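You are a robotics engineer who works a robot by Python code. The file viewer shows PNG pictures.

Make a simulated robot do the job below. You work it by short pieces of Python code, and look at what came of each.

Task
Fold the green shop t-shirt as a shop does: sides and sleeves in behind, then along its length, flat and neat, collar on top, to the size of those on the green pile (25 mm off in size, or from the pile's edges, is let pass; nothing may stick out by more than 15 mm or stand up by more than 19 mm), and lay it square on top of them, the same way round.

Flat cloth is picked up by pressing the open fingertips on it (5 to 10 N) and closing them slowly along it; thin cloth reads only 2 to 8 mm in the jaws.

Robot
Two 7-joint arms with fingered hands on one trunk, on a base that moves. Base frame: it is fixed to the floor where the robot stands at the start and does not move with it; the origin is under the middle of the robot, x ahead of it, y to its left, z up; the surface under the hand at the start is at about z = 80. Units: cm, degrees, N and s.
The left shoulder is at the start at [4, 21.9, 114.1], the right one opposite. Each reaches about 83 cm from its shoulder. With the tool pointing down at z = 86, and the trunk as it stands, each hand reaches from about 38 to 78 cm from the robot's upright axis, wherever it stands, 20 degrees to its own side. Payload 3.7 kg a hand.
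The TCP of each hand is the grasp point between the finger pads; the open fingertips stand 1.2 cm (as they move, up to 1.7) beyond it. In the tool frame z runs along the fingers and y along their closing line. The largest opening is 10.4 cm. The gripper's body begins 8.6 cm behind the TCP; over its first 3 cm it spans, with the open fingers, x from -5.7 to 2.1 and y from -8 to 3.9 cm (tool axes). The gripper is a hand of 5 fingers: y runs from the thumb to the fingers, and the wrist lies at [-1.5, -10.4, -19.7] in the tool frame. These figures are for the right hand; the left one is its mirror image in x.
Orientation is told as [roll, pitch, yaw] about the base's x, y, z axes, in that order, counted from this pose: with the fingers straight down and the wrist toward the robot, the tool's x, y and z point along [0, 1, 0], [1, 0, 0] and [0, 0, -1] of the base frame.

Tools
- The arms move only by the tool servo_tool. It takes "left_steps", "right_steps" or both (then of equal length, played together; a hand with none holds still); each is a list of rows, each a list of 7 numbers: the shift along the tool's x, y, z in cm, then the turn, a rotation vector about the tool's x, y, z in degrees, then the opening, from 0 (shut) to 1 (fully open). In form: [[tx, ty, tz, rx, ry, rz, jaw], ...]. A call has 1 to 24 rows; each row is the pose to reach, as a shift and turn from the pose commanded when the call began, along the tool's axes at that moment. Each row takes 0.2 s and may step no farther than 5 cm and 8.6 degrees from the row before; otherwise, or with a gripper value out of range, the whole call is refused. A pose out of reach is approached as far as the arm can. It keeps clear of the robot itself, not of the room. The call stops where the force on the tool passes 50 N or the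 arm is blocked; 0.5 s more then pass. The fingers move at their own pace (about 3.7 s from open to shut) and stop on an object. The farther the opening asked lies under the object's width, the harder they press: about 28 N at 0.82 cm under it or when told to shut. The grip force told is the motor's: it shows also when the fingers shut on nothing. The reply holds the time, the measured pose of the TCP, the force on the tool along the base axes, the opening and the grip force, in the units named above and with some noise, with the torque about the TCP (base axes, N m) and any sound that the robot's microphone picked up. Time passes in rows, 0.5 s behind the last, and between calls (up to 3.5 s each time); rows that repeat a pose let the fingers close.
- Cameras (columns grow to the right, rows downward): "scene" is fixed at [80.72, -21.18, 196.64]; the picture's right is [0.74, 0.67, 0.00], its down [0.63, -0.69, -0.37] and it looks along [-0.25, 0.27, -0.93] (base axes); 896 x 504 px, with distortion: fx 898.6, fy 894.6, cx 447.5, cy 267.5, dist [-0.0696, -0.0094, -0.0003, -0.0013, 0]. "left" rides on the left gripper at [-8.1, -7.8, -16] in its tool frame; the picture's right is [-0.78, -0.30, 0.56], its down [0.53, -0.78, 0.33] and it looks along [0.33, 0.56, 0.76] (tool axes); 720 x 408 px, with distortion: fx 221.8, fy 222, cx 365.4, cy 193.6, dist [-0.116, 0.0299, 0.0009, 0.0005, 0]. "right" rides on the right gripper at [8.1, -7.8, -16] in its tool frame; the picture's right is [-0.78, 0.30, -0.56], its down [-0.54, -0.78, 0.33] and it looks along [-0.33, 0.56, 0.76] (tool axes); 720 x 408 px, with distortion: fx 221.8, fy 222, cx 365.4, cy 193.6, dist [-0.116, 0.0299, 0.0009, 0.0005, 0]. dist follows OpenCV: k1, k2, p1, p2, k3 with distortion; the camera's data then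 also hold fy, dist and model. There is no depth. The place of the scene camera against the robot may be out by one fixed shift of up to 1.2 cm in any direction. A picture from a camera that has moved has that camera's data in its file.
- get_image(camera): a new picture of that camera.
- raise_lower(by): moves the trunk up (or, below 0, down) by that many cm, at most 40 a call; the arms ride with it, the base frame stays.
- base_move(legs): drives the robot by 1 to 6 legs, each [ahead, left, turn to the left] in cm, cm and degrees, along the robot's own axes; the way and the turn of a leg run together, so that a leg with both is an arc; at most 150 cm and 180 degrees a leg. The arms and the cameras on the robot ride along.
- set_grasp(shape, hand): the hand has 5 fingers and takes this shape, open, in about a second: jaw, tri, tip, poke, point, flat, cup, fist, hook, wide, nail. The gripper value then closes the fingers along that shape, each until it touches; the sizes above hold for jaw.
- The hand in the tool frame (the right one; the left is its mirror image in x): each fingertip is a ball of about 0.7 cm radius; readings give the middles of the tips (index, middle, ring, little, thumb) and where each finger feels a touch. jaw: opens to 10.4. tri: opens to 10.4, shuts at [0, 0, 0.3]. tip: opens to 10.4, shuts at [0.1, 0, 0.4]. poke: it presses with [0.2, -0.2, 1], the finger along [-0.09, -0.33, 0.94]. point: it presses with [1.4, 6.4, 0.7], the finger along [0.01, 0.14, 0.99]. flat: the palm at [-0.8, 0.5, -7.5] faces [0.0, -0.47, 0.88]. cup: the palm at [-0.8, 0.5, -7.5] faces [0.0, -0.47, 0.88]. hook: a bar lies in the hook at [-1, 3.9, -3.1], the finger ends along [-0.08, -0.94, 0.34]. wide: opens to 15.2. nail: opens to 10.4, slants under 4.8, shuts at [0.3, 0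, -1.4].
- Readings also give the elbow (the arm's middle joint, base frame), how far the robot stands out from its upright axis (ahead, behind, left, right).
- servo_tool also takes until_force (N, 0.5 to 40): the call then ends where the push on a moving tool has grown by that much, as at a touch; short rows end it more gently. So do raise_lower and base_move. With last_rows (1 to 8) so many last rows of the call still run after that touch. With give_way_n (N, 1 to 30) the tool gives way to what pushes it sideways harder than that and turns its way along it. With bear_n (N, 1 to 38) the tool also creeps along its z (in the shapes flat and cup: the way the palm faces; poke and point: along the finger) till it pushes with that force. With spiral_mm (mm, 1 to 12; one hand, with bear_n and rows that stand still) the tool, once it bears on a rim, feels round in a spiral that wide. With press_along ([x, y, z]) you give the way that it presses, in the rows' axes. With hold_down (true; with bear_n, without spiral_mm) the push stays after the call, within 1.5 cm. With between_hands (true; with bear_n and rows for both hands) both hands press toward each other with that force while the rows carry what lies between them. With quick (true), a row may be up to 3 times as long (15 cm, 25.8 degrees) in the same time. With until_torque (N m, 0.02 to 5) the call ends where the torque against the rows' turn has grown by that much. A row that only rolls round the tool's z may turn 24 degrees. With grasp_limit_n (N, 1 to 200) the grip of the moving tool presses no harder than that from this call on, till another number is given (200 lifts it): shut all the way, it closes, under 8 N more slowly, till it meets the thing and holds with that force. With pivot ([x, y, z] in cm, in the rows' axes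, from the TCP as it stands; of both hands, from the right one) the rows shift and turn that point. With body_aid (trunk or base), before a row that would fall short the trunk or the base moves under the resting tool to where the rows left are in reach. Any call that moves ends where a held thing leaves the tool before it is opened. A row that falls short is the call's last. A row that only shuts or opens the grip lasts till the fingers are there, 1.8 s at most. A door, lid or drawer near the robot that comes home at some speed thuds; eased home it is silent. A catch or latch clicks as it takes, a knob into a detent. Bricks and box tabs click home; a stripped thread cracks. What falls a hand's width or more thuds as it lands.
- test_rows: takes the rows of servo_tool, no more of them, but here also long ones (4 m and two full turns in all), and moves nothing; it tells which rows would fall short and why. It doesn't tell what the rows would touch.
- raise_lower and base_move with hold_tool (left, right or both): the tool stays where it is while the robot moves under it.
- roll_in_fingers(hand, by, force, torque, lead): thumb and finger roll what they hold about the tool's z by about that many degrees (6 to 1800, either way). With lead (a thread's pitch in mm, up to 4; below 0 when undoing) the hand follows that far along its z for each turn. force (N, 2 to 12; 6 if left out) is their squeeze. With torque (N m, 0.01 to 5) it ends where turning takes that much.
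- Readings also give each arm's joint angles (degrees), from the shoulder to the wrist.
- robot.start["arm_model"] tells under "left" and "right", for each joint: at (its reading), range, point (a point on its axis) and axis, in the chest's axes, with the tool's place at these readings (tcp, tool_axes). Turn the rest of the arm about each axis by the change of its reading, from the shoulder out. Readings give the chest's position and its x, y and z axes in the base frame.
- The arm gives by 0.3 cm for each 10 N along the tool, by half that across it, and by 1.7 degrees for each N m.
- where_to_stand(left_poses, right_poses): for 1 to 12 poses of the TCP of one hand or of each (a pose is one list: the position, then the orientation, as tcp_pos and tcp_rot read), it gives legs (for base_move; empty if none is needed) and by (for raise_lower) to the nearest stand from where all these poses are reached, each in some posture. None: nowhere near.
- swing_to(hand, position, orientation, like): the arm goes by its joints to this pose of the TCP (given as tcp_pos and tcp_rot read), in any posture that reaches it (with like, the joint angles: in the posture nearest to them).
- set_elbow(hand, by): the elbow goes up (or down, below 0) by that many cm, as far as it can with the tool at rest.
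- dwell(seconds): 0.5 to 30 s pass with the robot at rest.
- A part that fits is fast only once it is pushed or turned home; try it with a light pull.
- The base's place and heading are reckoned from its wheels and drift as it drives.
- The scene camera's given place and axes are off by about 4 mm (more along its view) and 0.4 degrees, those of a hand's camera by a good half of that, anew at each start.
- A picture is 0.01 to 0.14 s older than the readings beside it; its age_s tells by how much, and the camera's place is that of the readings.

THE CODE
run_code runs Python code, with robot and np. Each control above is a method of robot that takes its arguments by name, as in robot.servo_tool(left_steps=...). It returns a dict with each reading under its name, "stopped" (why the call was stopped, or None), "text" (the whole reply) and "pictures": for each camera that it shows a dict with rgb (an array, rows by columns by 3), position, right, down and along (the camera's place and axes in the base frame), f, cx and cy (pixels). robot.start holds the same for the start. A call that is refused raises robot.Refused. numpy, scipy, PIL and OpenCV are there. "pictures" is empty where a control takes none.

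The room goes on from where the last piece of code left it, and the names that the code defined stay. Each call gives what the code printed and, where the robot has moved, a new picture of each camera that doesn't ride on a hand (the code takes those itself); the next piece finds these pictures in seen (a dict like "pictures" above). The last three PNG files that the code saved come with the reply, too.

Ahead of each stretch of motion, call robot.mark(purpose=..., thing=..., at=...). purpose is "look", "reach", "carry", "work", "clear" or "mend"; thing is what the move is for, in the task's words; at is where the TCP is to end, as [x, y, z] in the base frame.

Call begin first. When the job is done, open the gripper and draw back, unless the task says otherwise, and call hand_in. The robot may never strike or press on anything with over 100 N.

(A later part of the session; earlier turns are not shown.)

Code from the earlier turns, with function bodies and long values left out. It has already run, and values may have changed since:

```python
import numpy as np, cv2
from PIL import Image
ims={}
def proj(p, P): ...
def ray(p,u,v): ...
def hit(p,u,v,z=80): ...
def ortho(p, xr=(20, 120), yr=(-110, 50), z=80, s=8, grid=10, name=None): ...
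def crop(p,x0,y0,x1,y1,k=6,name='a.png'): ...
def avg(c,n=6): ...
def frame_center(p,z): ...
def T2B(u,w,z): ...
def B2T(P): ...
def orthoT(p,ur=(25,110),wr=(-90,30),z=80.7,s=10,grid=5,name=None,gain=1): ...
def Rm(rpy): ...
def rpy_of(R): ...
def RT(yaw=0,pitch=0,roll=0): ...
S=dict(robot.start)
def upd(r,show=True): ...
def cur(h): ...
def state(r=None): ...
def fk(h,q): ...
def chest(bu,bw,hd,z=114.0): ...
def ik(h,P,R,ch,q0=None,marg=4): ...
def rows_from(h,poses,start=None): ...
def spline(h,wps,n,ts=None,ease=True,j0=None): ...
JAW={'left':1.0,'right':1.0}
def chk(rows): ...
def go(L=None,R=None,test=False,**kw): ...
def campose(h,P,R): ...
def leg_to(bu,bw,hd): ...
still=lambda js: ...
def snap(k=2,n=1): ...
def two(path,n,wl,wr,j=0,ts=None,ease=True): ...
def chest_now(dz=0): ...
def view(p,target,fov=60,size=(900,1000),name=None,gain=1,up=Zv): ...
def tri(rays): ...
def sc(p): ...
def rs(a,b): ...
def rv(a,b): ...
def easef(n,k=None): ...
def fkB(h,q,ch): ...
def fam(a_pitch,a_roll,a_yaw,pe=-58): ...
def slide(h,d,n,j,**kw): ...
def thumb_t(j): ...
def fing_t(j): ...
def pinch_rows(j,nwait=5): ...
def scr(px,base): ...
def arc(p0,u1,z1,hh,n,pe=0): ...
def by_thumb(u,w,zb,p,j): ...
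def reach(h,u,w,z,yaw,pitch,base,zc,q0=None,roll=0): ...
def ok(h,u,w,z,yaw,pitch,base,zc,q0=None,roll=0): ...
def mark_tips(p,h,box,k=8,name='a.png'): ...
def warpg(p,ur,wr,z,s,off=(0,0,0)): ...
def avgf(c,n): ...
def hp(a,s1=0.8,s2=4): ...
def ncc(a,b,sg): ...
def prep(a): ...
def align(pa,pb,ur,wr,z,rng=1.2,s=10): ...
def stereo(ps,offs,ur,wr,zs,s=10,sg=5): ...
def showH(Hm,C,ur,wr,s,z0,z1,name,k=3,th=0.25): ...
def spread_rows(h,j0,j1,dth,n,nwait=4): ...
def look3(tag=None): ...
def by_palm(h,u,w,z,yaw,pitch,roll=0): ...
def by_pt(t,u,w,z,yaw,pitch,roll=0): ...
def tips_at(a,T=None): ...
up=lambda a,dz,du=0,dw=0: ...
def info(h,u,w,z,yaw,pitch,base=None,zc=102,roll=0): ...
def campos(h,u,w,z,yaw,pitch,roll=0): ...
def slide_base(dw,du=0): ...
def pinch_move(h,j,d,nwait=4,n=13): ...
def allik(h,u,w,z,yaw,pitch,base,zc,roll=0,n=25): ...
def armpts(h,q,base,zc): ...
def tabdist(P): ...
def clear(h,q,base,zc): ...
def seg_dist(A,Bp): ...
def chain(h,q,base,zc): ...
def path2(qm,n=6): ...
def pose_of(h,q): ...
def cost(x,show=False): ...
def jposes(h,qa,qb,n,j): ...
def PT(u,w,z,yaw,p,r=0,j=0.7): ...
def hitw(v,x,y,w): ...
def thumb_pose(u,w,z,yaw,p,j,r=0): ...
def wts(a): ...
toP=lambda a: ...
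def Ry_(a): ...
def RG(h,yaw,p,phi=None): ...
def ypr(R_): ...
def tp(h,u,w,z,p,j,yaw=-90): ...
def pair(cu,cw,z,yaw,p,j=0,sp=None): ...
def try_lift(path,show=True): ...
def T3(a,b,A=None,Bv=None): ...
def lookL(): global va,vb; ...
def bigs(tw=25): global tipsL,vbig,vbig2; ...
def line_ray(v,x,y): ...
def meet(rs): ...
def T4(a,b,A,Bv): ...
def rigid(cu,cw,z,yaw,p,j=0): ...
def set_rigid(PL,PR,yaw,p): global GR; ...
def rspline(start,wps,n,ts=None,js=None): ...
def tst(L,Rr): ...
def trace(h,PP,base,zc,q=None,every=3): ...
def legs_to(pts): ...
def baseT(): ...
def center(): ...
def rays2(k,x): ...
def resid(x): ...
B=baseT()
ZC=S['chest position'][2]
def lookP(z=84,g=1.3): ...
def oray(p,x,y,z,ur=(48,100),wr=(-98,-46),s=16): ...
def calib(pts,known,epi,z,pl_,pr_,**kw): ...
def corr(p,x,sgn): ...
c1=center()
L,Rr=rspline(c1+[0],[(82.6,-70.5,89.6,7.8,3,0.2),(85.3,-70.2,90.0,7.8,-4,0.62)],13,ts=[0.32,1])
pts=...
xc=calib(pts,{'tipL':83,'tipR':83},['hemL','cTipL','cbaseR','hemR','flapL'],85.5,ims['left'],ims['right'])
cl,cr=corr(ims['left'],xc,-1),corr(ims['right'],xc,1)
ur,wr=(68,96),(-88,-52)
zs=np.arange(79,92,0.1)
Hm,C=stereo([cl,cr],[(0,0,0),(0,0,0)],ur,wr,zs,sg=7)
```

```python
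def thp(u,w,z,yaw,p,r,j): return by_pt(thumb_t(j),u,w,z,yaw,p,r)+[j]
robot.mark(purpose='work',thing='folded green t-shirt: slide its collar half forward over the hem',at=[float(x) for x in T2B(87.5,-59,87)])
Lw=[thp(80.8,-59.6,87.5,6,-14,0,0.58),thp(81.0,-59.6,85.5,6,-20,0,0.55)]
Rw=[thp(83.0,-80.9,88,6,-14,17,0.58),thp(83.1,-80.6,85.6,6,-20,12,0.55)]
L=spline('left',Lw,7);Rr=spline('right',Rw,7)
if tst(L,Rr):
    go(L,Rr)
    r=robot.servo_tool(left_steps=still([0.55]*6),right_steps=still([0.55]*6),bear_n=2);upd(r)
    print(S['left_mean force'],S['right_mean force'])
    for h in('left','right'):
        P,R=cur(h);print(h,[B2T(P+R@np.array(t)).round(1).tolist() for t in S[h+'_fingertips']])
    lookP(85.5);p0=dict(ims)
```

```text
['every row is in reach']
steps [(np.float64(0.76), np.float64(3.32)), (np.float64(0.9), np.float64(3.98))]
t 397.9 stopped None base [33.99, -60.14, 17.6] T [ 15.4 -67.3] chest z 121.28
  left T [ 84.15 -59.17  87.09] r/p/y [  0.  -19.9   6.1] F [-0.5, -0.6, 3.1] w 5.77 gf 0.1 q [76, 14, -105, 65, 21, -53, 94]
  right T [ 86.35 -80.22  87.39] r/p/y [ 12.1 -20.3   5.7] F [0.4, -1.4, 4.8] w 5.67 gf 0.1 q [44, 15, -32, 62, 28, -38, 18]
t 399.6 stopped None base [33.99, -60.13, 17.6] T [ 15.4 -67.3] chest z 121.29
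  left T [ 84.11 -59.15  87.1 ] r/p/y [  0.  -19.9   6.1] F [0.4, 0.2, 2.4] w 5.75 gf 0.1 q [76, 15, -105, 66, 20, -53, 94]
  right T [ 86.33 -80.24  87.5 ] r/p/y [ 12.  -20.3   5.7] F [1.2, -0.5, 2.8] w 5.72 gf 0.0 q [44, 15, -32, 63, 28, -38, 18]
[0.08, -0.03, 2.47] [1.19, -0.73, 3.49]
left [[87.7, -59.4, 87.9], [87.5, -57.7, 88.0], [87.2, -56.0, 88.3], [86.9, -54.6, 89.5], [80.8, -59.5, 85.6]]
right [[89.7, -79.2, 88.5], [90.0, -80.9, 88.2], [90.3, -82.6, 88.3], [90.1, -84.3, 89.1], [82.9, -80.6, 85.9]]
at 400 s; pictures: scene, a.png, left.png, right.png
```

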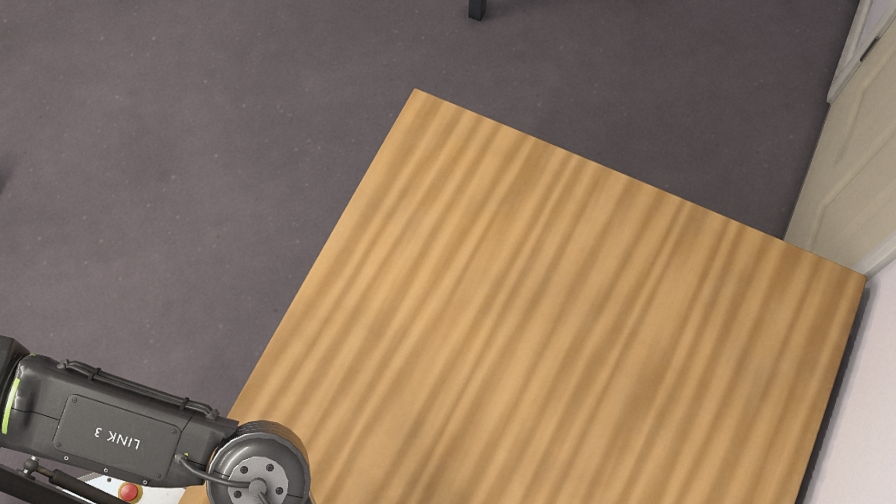

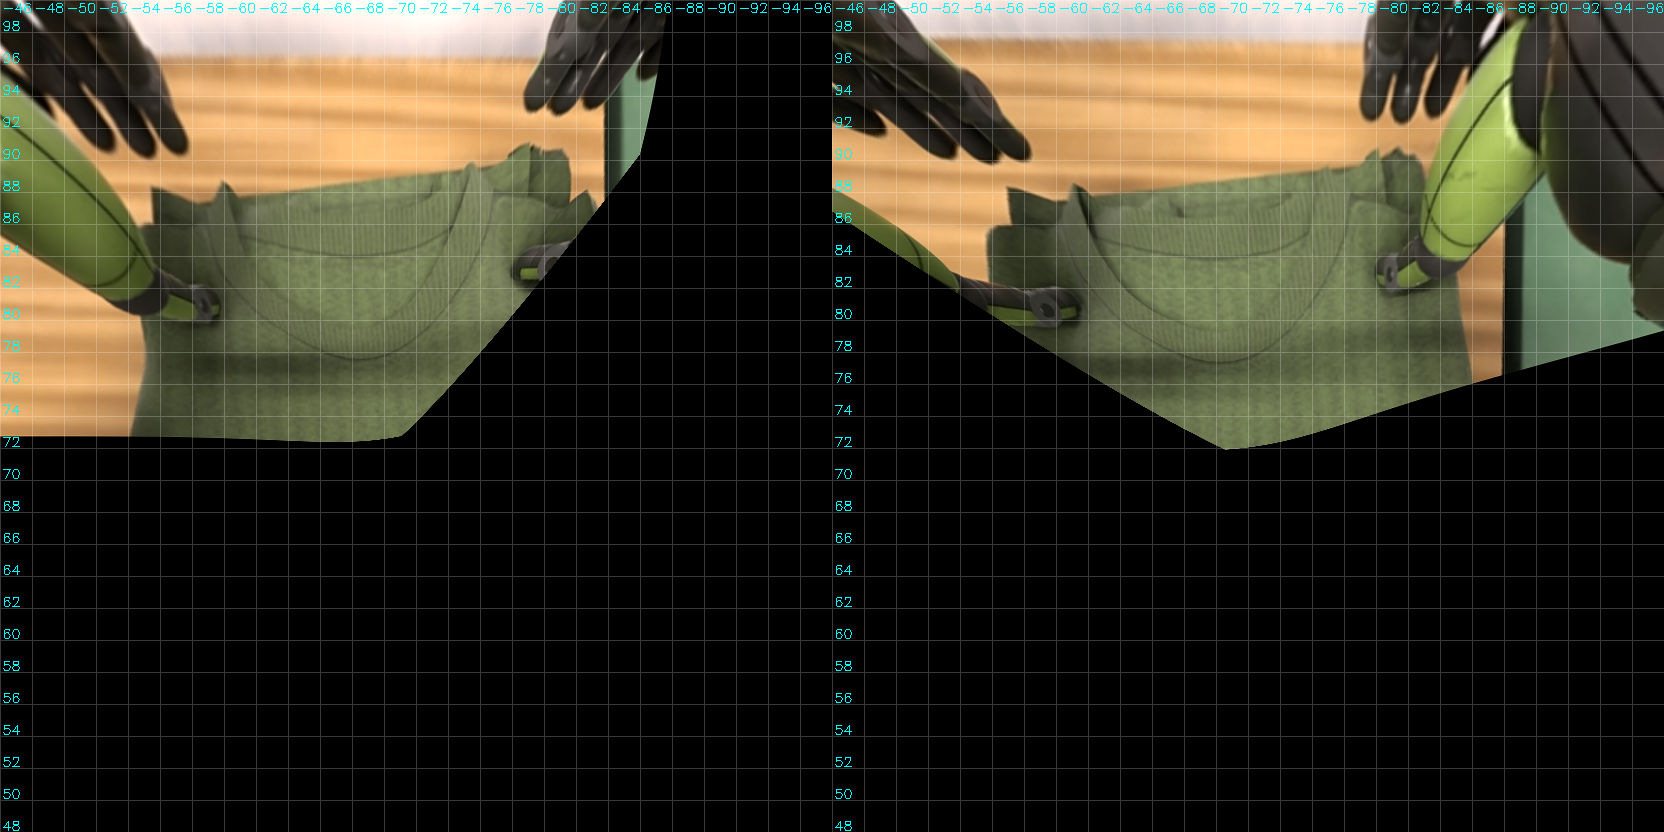

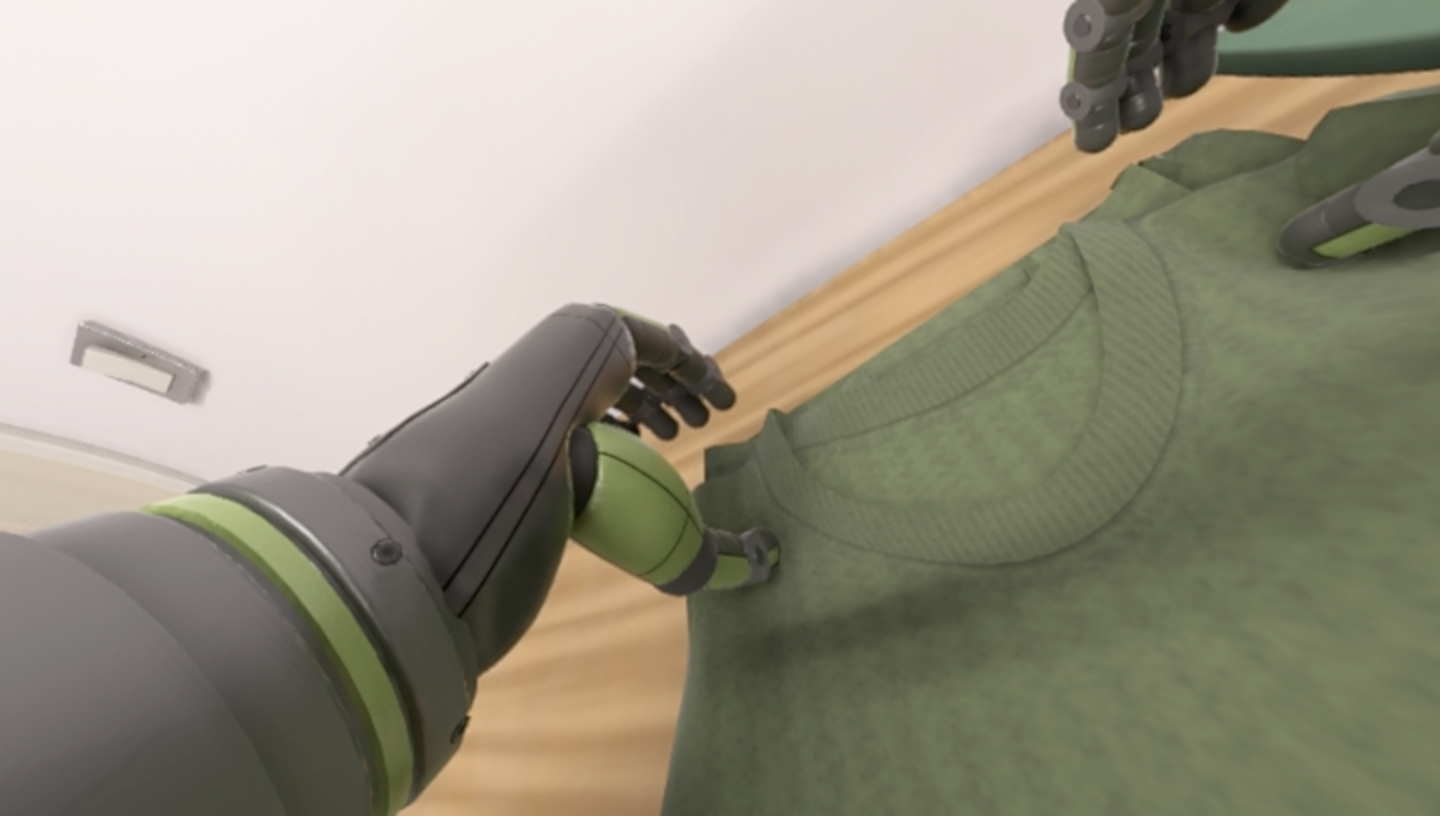

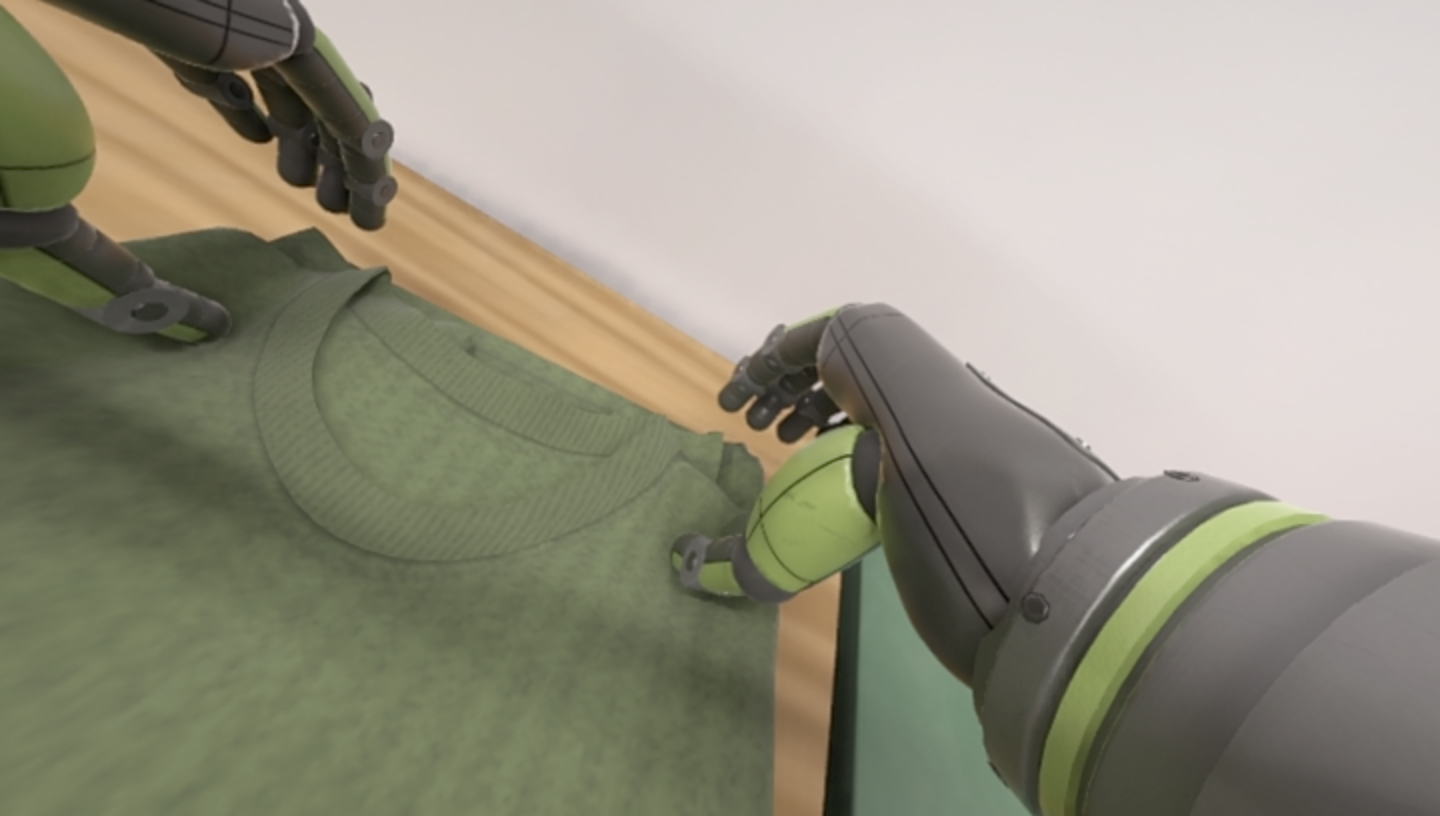

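```python
d=(1.2,0.1,0)
r=robot.servo_tool(left_steps=slide('left',d,5,0.55),right_steps=slide('right',d,5,0.55),bear_n=1.5,press_along=None) if False else robot.servo_tool(left_steps=slide('left',d,5,0.55),right_steps=slide('right',d,5,0.55),bear_n=1.5);upd(r)
for h in('left','right'):
    P,R=cur(h);print(h,[B2T(P+R@np.array(t)).round(1).tolist() for t in S[h+'_fingertips']])
ims['left']=avgf('left',8);ims['right']=avgf('right',8)
def cmp2(pa,pb,z=85.8,name='a.png'):
    rows=[]
    for p_ in(pa,pb):
        rows.append(np.hstack([orthoT(p_[c],(74,94),(-86,-52),z=z,s=26,grid=2,gain=1.6) for c in('left','right')]))
    Image.fromarray(np.vstack(rows)).save(name)
cmp2(p0,ims)
```

```text
t 401.1 stopped None base [33.99, -60.13, 17.6] T [ 15.4 -67.3] chest z 121.28
  left T [ 85.22 -59.06  87.28] r/p/y [  0.  -19.9   6.1] F [-0.3, -0.9, 0.7] w 5.82 gf 0.0 q [76, 13, -105, 62, 22, -51, 92]
  right T [ 87.35 -80.31  87.66] r/p/y [ 12.1 -20.1   5.6] F [-0.3, -0.3, 1.0] w 6.01 gf 0.0 q [46, 14, -32, 59, 29, -37, 16]
left [[88.8, -59.3, 88.1], [88.6, -57.6, 88.2], [88.3, -55.9, 88.5], [88.0, -54.5, 89.7], [81.9, -59.5, 85.8]]
right [[90.7, -79.3, 88.6], [91.0, -81.0, 88.4], [91.3, -82.7, 88.5], [91.2, -84.3, 89.3], [83.9, -80.6, 86.1]]
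at 401 s; pictures: scene, a.png
```

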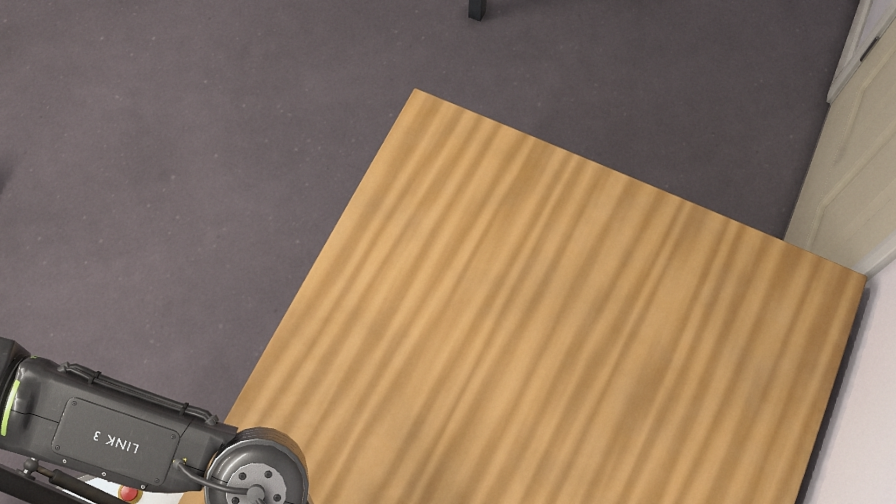

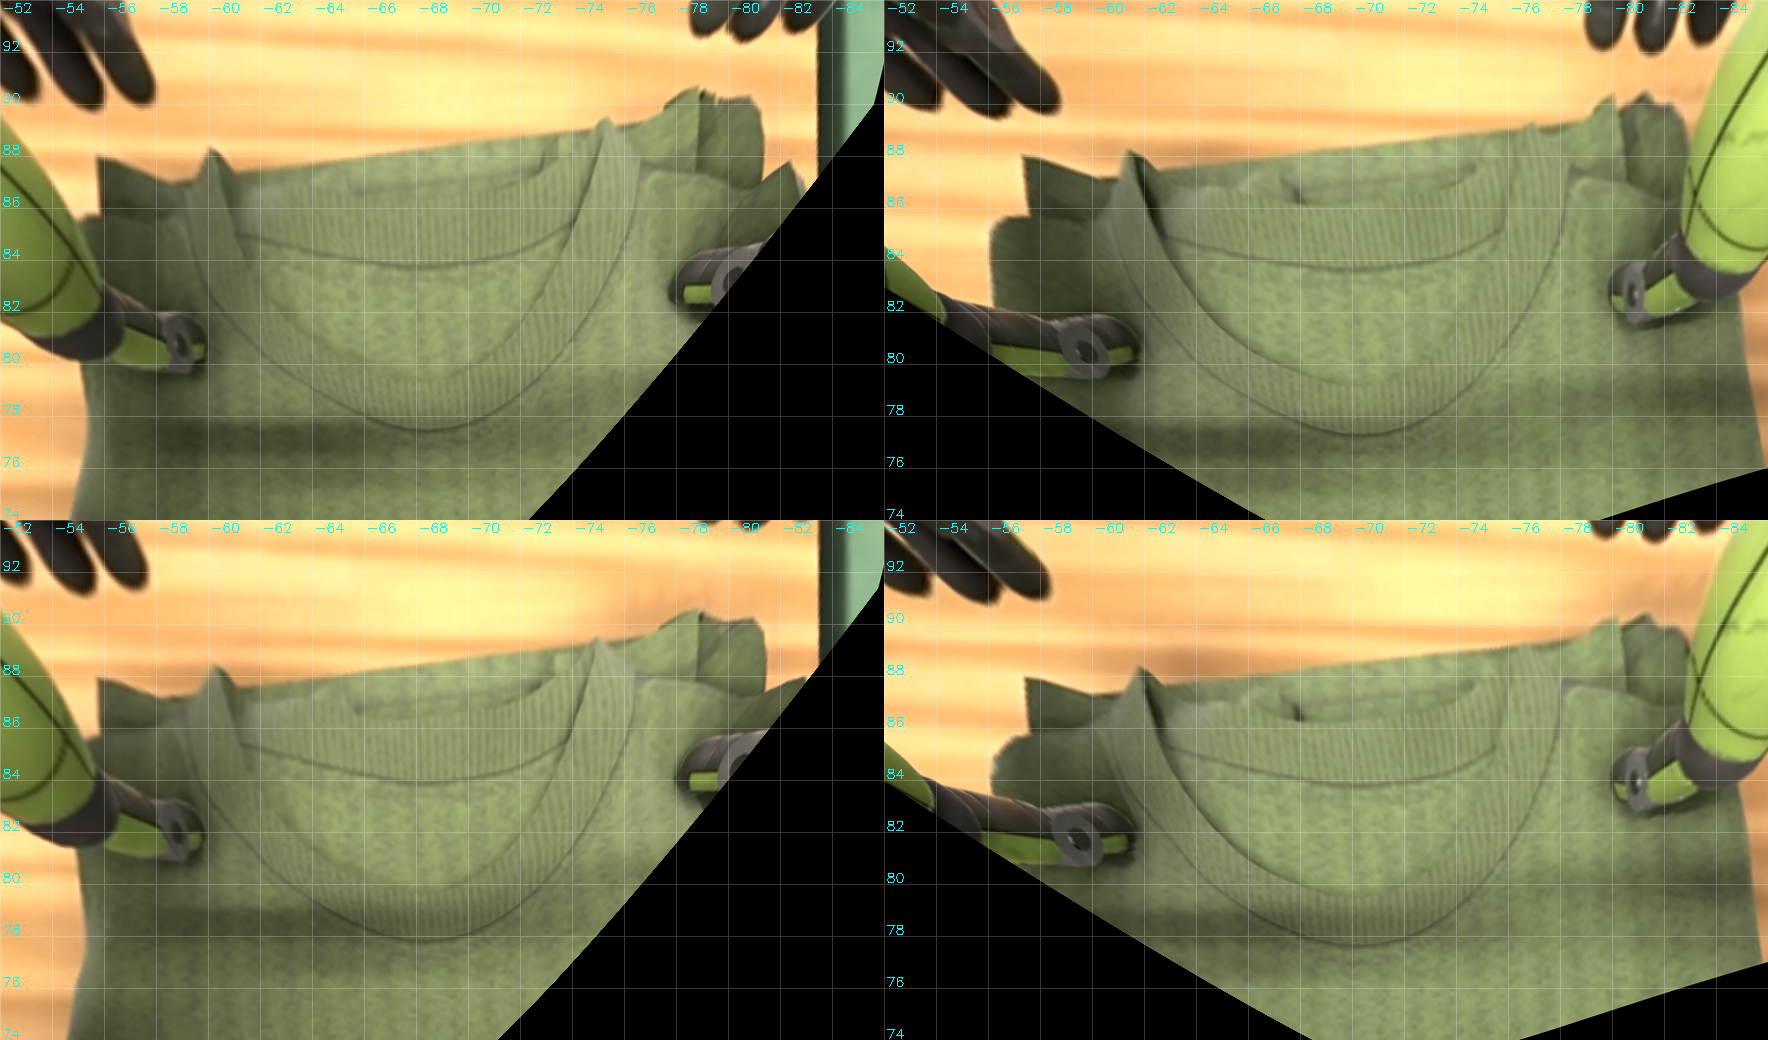

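```python
p1=dict(ims)
d=(1.2,0.1,0)
r=robot.servo_tool(left_steps=still([0.55]*3)+slide('left',d,6,0.55),right_steps=still([0.55]*3)+slide('right',d,6,0.55),bear_n=4.5);upd(r)
for h in('left','right'):
    P,R=cur(h);print(h,[B2T(P+R@np.array(t)).round(1).tolist() for t in S[h+'_fingertips']])
ims['left']=avgf('left',8);ims['right']=avgf('right',8)
cmp2(p1,ims)
```

```text
t 403.5 stopped None base [33.99, -60.13, 17.6] T [ 15.4 -67.3] chest z 121.29
  left T [ 86.49 -59.03  87.08] r/p/y [ -0.  -19.8   6.1] F [-1.8, -1.0, 2.6] w 5.82 gf 0.1 q [76, 11, -104, 56, 23, -48, 90]
  right T [ 88.65 -80.1   87.31] r/p/y [ 12.1 -20.    5.6] F [-1.2, -0.6, 2.0] w 5.72 gf 0.0 q [49, 13, -32, 53, 31, -35, 14]
left [[90.1, -59.3, 87.9], [89.9, -57.6, 88.0], [89.6, -55.8, 88.3], [89.2, -54.5, 89.5], [83.0, -59.3, 85.4]]
right [[92.0, -79.1, 88.3], [92.3, -80.8, 88.0], [92.6, -82.5, 88.1], [92.5, -84.1, 88.9], [85.2, -80.3, 85.8]]
at 404 s; pictures: scene, a.png
```

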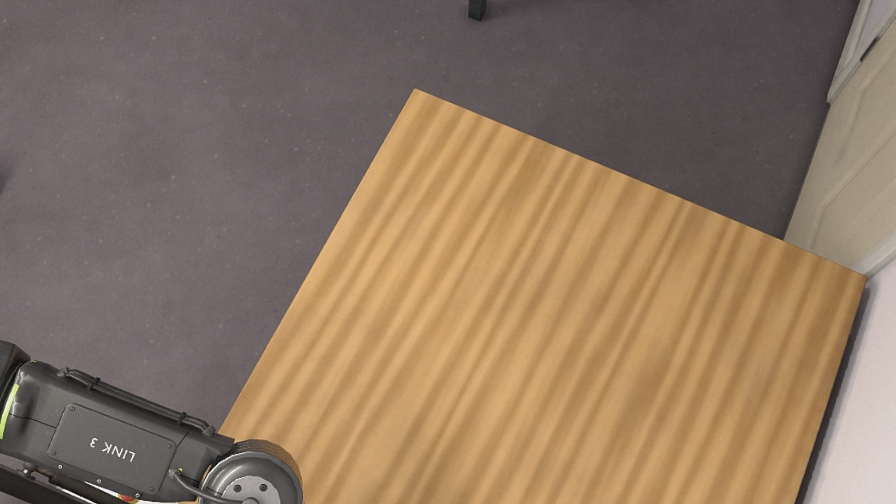

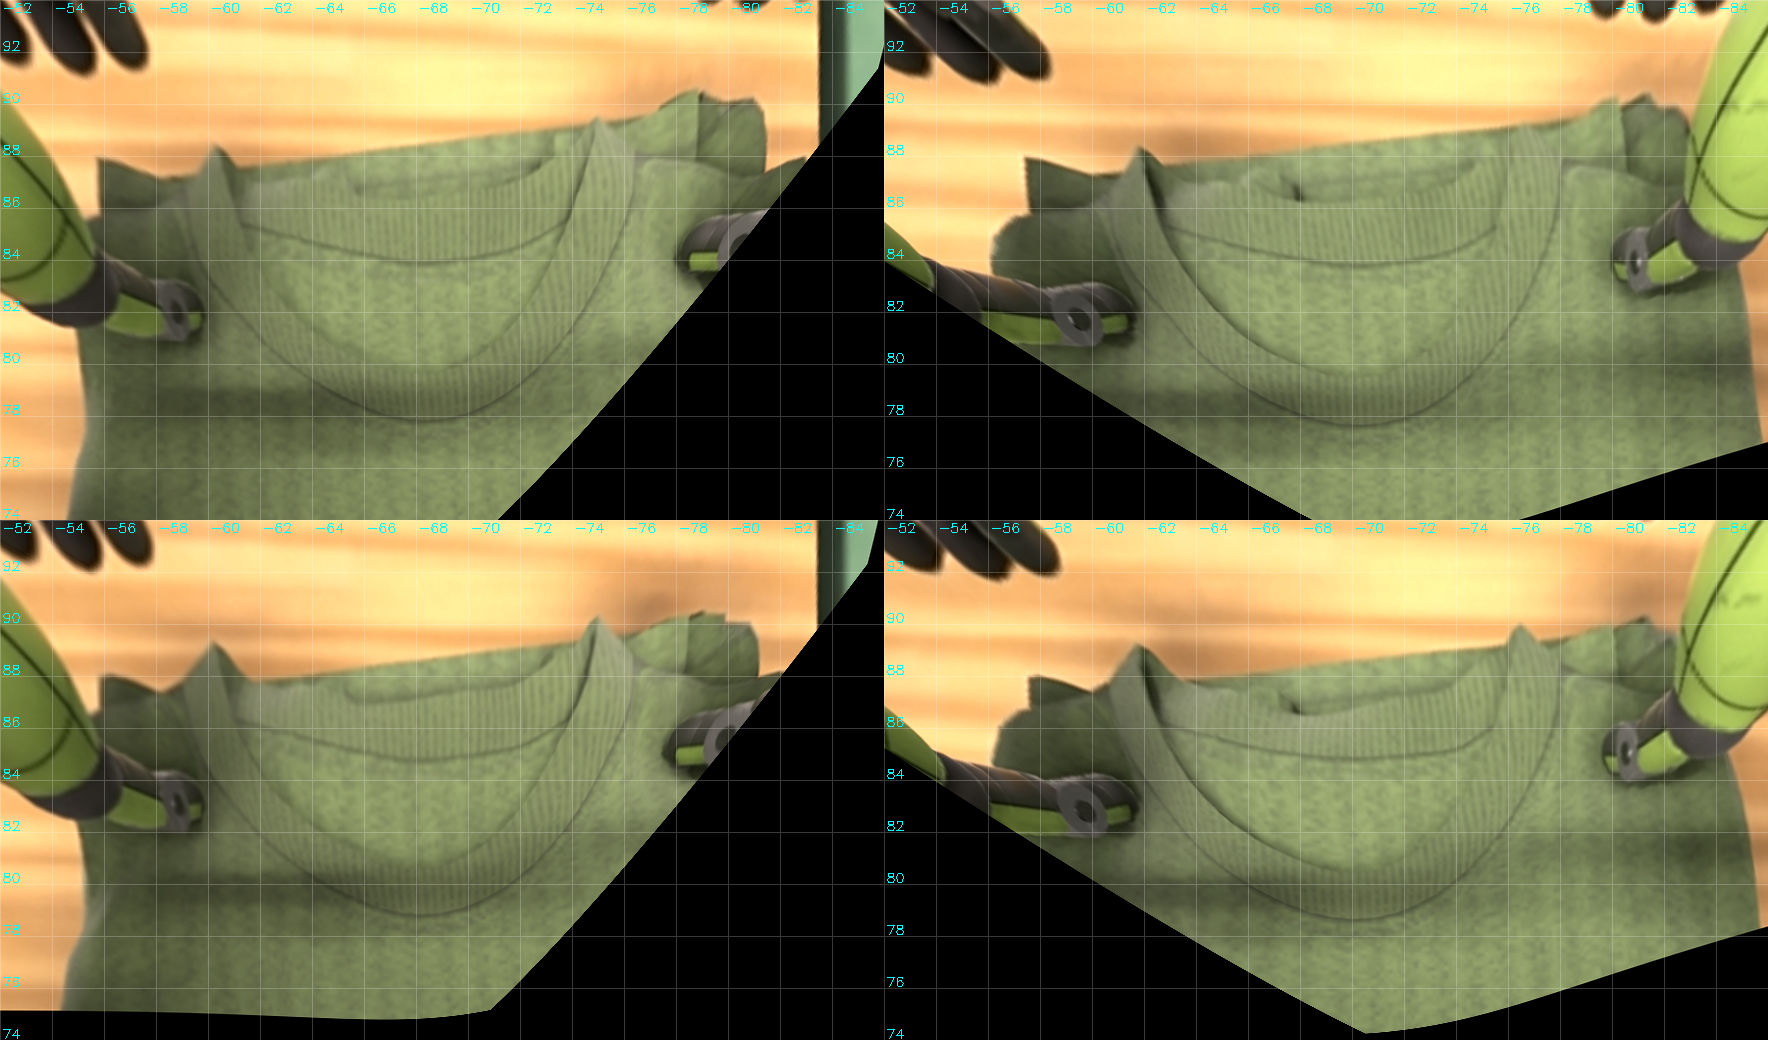

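```python
p2=dict(ims)
def thumb_now(h):
    P,R=cur(h);return B2T(P+R@thumb_t(JAW[h]))
JAW['left']=JAW['right']=0.55
tl,tr=thumb_now('left'),thumb_now('right');print(tl,tr)
L=spline('left',[thp(tl[0]+1.55,tl[1]+0.05,tl[2],6,-24,0,0.55)],9);Rr=spline('right',[thp(tr[0]+2.5,tr[1]+0.1,tr[2],6,-28,12,0.55)],9)
if tst(L,Rr):
    trace('right',Rr,B,ZC,every=9)
    go(L,Rr,bear_n=4.5)
    for h in('left','right'):
        P,R=cur(h);print(h,[B2T(P+R@np.array(t)).round(1).tolist() for t in S[h+'_fingertips']])
    ims['left']=avgf('left',8);ims['right']=avgf('right',8)
    cmp2(p2,ims)
```

```text
[ 83.22996658 -59.37803791  85.61243359] [ 85.3836547  -80.36811658  85.8366326 ]
['every row is in reach']
    right [ 91. -80.  88.] [ 49  12 -33  46  35 -22   8] 0.0 [ 45. -94. 102.] d 58 cl 17.0
steps [(np.float64(0.23), np.float64(0.67)), (np.float64(0.37), np.float64(1.27))]
t 406.7 stopped None base [33.99, -60.13, 17.6] T [ 15.4 -67.3] chest z 121.29
  left T [ 88.   -58.94  87.13] r/p/y [ -0. -24.   6.] F [-1.2, -1.1, 1.8] w 5.72 gf 0.1 q [74, 10, -104, 53, 16, -46, 94]
  right T [ 90.95 -80.    87.71] r/p/y [ 11.6 -28.    6.4] F [-1.3, -0.3, 1.6] w 5.62 gf 0.0 q [50, 11, -33, 46, 34, -22, 8]
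left [[91.5, -59.2, 88.2], [91.3, -57.5, 88.3], [91.0, -55.8, 88.6], [90.6, -54.4, 89.8], [84.9, -59.3, 85.4]]
right [[94.1, -78.9, 89.1], [94.5, -80.6, 88.9], [94.8, -82.3, 89.1], [94.6, -84.0, 89.8], [88.0, -80.3, 85.8]]
at 407 s; pictures: scene, a.png
```

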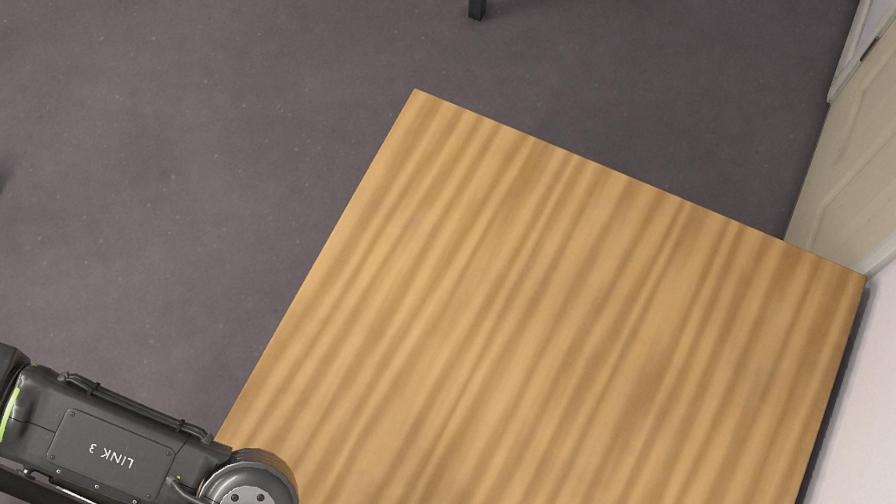

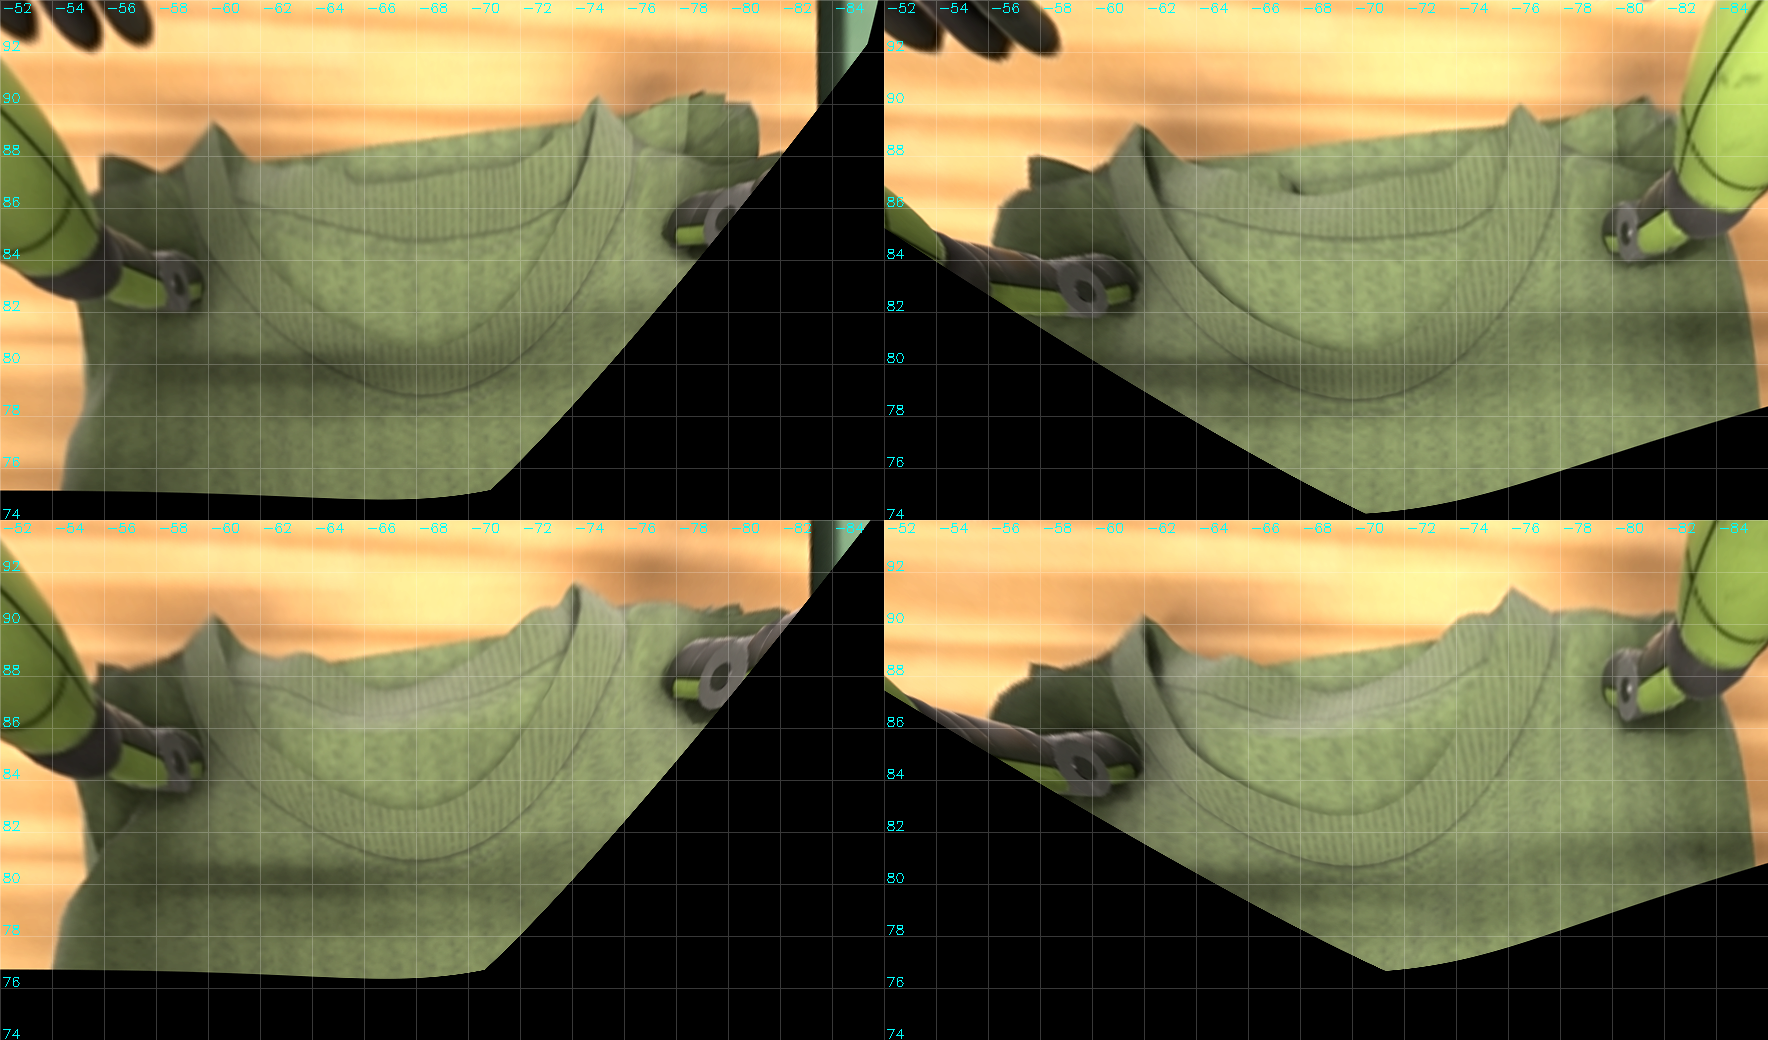

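```python
lookP(85)
for h in('left','right'):
    print(h,B2T(cur(h)[0]).round(1),thumb_now(h).round(1),S[h+'_joint angles'])
print(S['text'])
```

```text
left [ 88.  -58.9  87.1] [ 84.9 -59.3  85.4] [74.4, 9.7, -104.0, 52.7, 16.4, -45.8, 94.1]
right [ 90.9 -80.   87.7] [ 87.9 -80.3  85.8] [49.6, 11.3, -33.0, 46.3, 34.4, -22.4, 7.9]
t: 406.7
left_tcp_pos: [101.17, -31.34, 87.13]
left_tcp_rot: [0.0, -24.0, 22.6]
left_force: [-1.2, -1.1, 1.8]
left_torque: [0.02, 0.08, 0.06]
left_grip_width: 5.72
left_grip_force: 0.1
left_shape: jaw
left_fingertips: [[-0.62, 3.62, 0.41], [1.07, 3.62, 0.36], [2.83, 3.66, 0.02], [4.22, 3.85, -1.19], [-0.02, -3.59, 0.33]]
left_joint angles: [74.4, 9.7, -104.0, 52.7, 16.4, -45.8, 94.1]
left_elbow: [59.31, -25.8, 112.37]
right_tcp_pos: [110.01, -50.68, 87.71]
right_tcp_rot: [11.6, -28.0, 23.0]
right_force: [-1.3, -0.3, 1.6]
right_torque: [-0.01, 0.09, 0.01]
right_grip_width: 5.62
right_grip_force: 0.0
right_shape: jaw
right_fingertips: [[0.62, 3.56, 0.4], [-1.1, 3.63, 0.35], [-2.79, 3.75, -0.09], [-4.22, 3.75, -1.25], [0.03, -3.53, 0.25]]
right_joint angles: [49.6, 11.3, -33.0, 46.3, 34.4, -22.4, 7.9]
right_elbow: [69.8, -77.4, 102.27]
left joints allow a turn about the tool's z of: [50.0, -40.0]
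right joints allow a turn about the tool's z of: [70.0, 0.0]
trunk travel left (down, up): [-45.1, 2.1]
robot x, y, heading: [33.99, -60.13, 17.6]
stands out: [80.0, 31.0, 32.0, 34.0]
chest position: [34.46, -60.15, 121.29]
chest axes: [[0.9547, 0.2977, -0.0028], [-0.2977, 0.9547, 0.0004], [0.0028, 0.0005, 1.0]]
stops so far: 1
at 407 s; pictures: a.png, left.png, right.png
```

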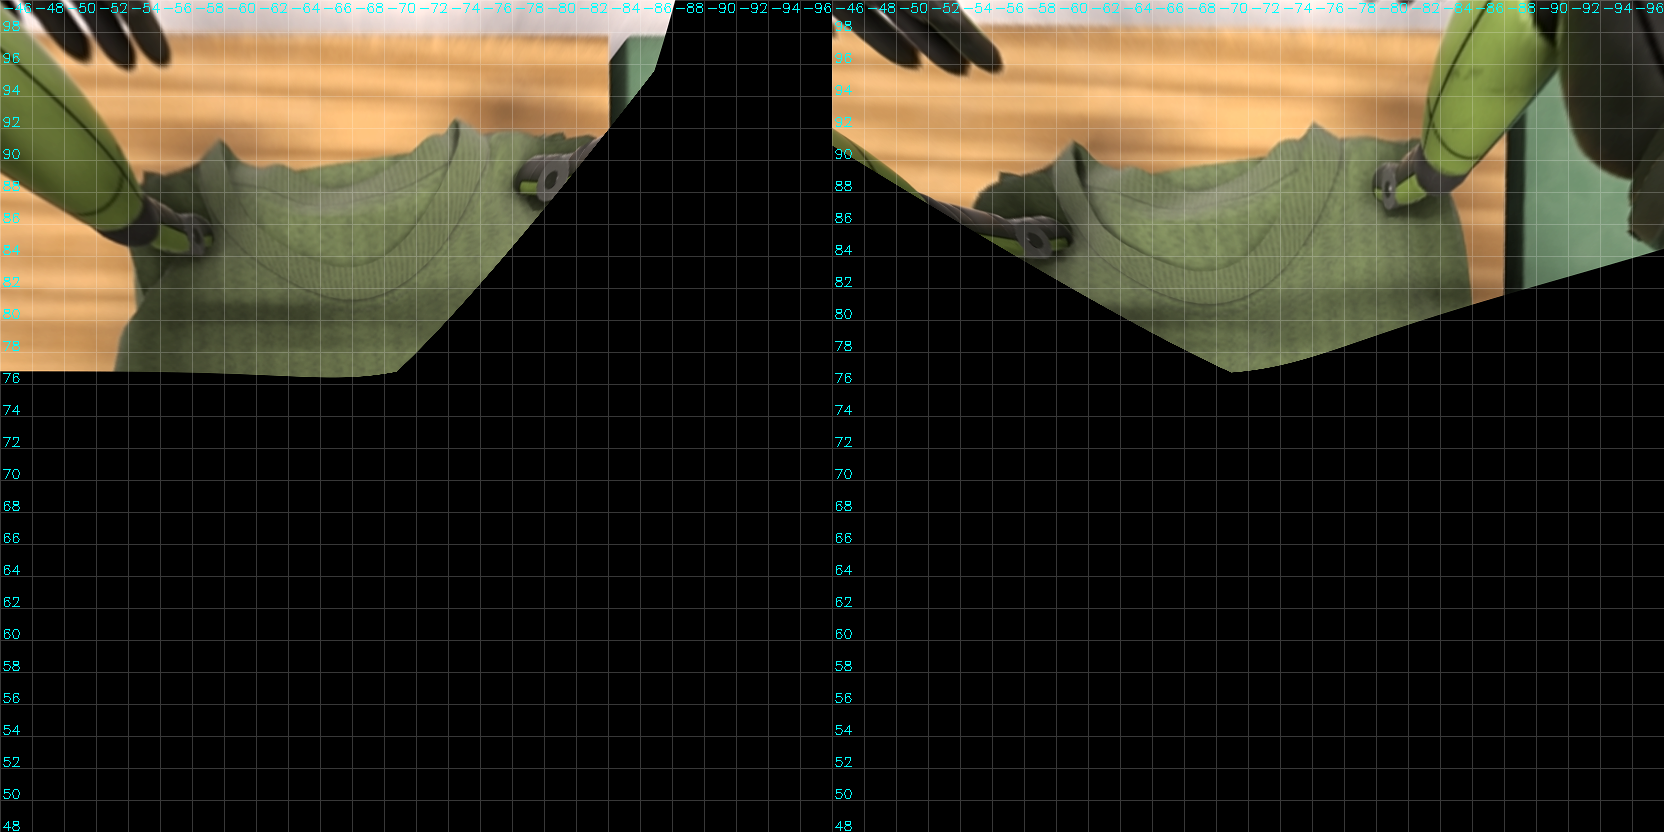

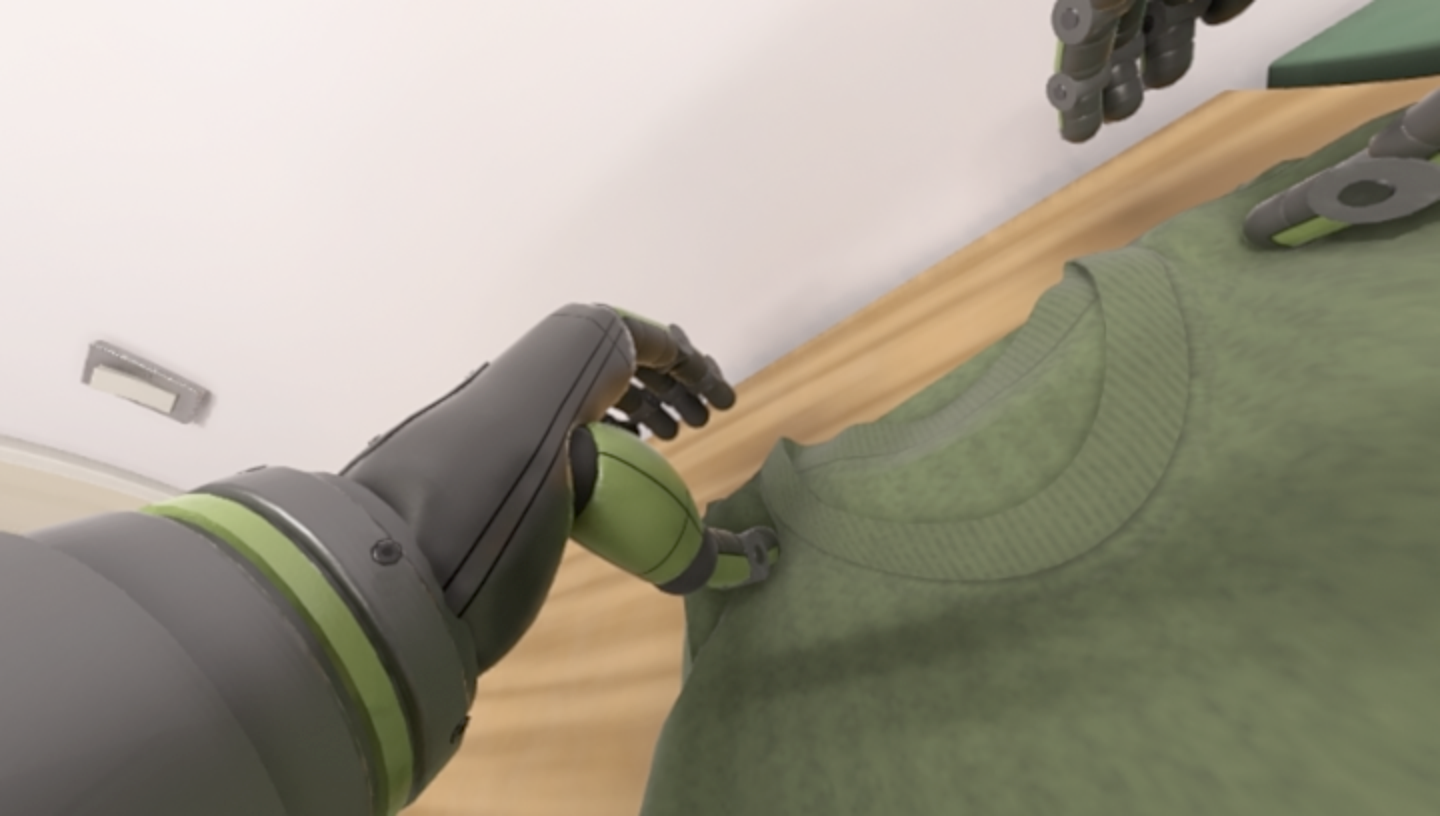

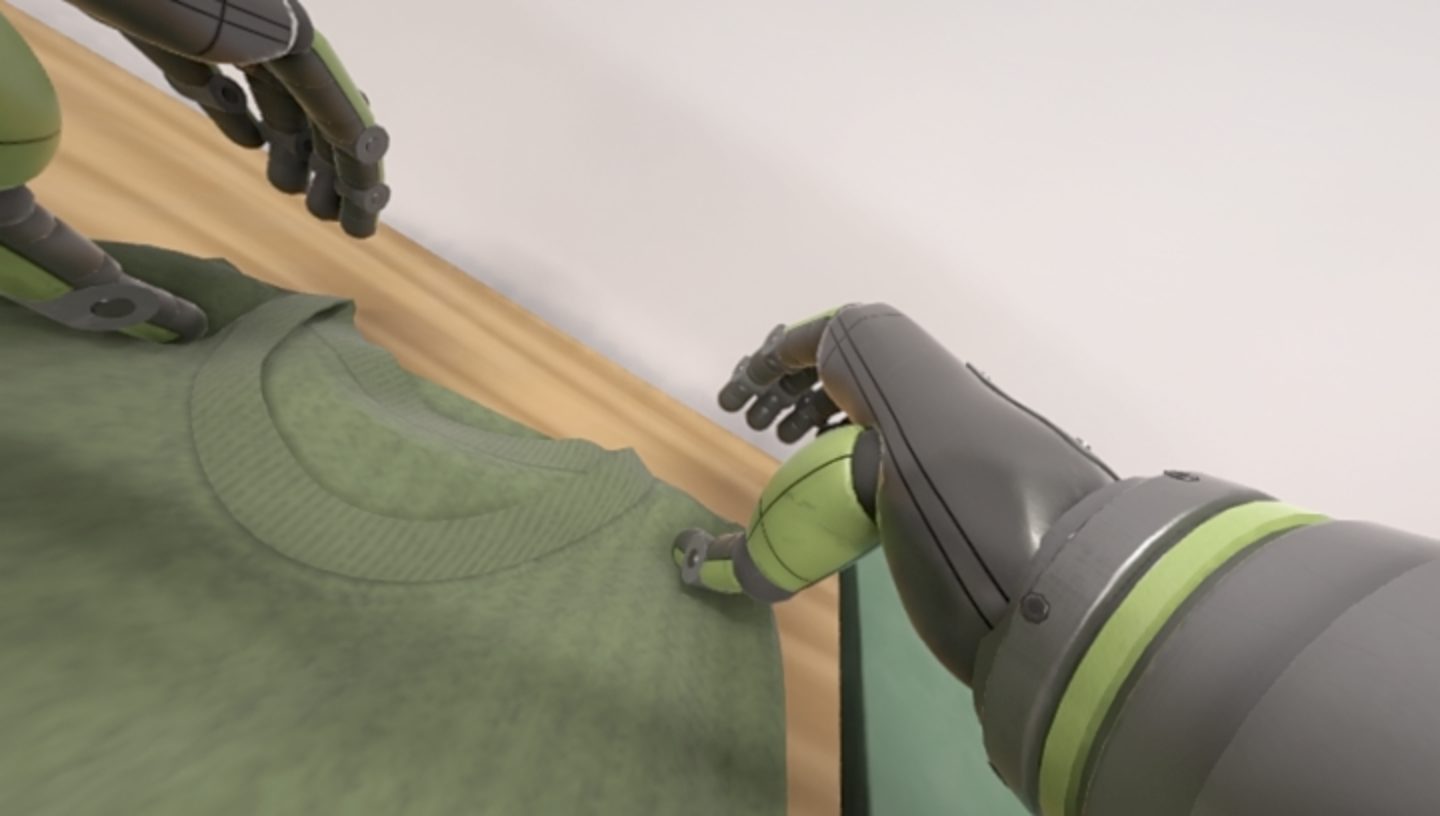

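```python
L=spline('left',[[87.8,-58.9,90.5,6,-24,0,0.55],[76,-59.5,96,6,-15,0,0.35],[61,-60,97,6,-3,0,0.1]],16)
Rr=spline('right',[[90.6,-80,91,6,-28,12,0.55],[78,-82,96,6,-17,7,0.35],[63,-84,97,6,-3,0,0.1]],16)
tst(L,Rr)
trace('left',L,B,ZC);trace('right',Rr,B,ZC)
print(campos('left',61,-60,97,6,-3),campos('right',63,-84,97,6,-3))
```

```text
['every row is in reach']
    left [ 88. -59.  91.] [  78   11 -103   58   20  -49   91] 0.0 [ 50. -40. 114.] d 55 cl 21.4
    left [ 82. -59.  95.] [  83   19 -102   78   26  -61   90] 0.0 [ 49. -36. 117.] d 50 cl 26.1
    left [ 74. -60.  96.] [  86   25 -101   97   33  -73   92] 0.0 [ 49. -33. 119.] d 43 cl 29.0
    left [ 67. -60.  97.] [  88   28 -100  110   39  -82   95] 0.0 [ 48. -31. 120.] d 38 cl 30.6
    left [ 61. -60.  97.] [ 88  30 -99 120  44 -88  99] 0.0 [ 48. -31. 120.] d 34 cl 31.5
    left [ 61. -60.  97.] [ 88  30 -99 120  44 -88 100] 0.0 [ 48. -31. 120.] d 34 cl 31.5
    right [ 91. -80.  91.] [ 49  13 -31  54  30 -29  12] 0.0 [ 45. -95. 102.] d 56 cl 20.5
    right [ 85. -81.  95.] [ 42  19 -28  79  23 -49  22] 0.0 [ 42. -98. 100.] d 50 cl 21.2
    right [ 77. -82.  96.] [ 37  25 -28  99  23 -69  28] 0.0 [  39. -101.   99.] d 43 cl 21.6
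    right [ 69. -83.  97.] [ 34  29 -27 113  24 -85  32] 0.0 [  37. -103.   99.] d 37 cl 22.6
    right [ 63. -84.  97.] [ 32  32 -28 123  26 -97  35] 0.0 [  36. -105.   99.] d 33 cl 23.3
    right [ 63. -84.  97.] [ 31  32 -28 124  26 -98  36] 0.0 [  36. -105.   99.] d 32 cl 23.3
[ 53.26725277 -68.95736155 112.5698521 ] [ 53.57389166 -76.84610684 112.5698521 ]
at 407 s; pictures: scene
```

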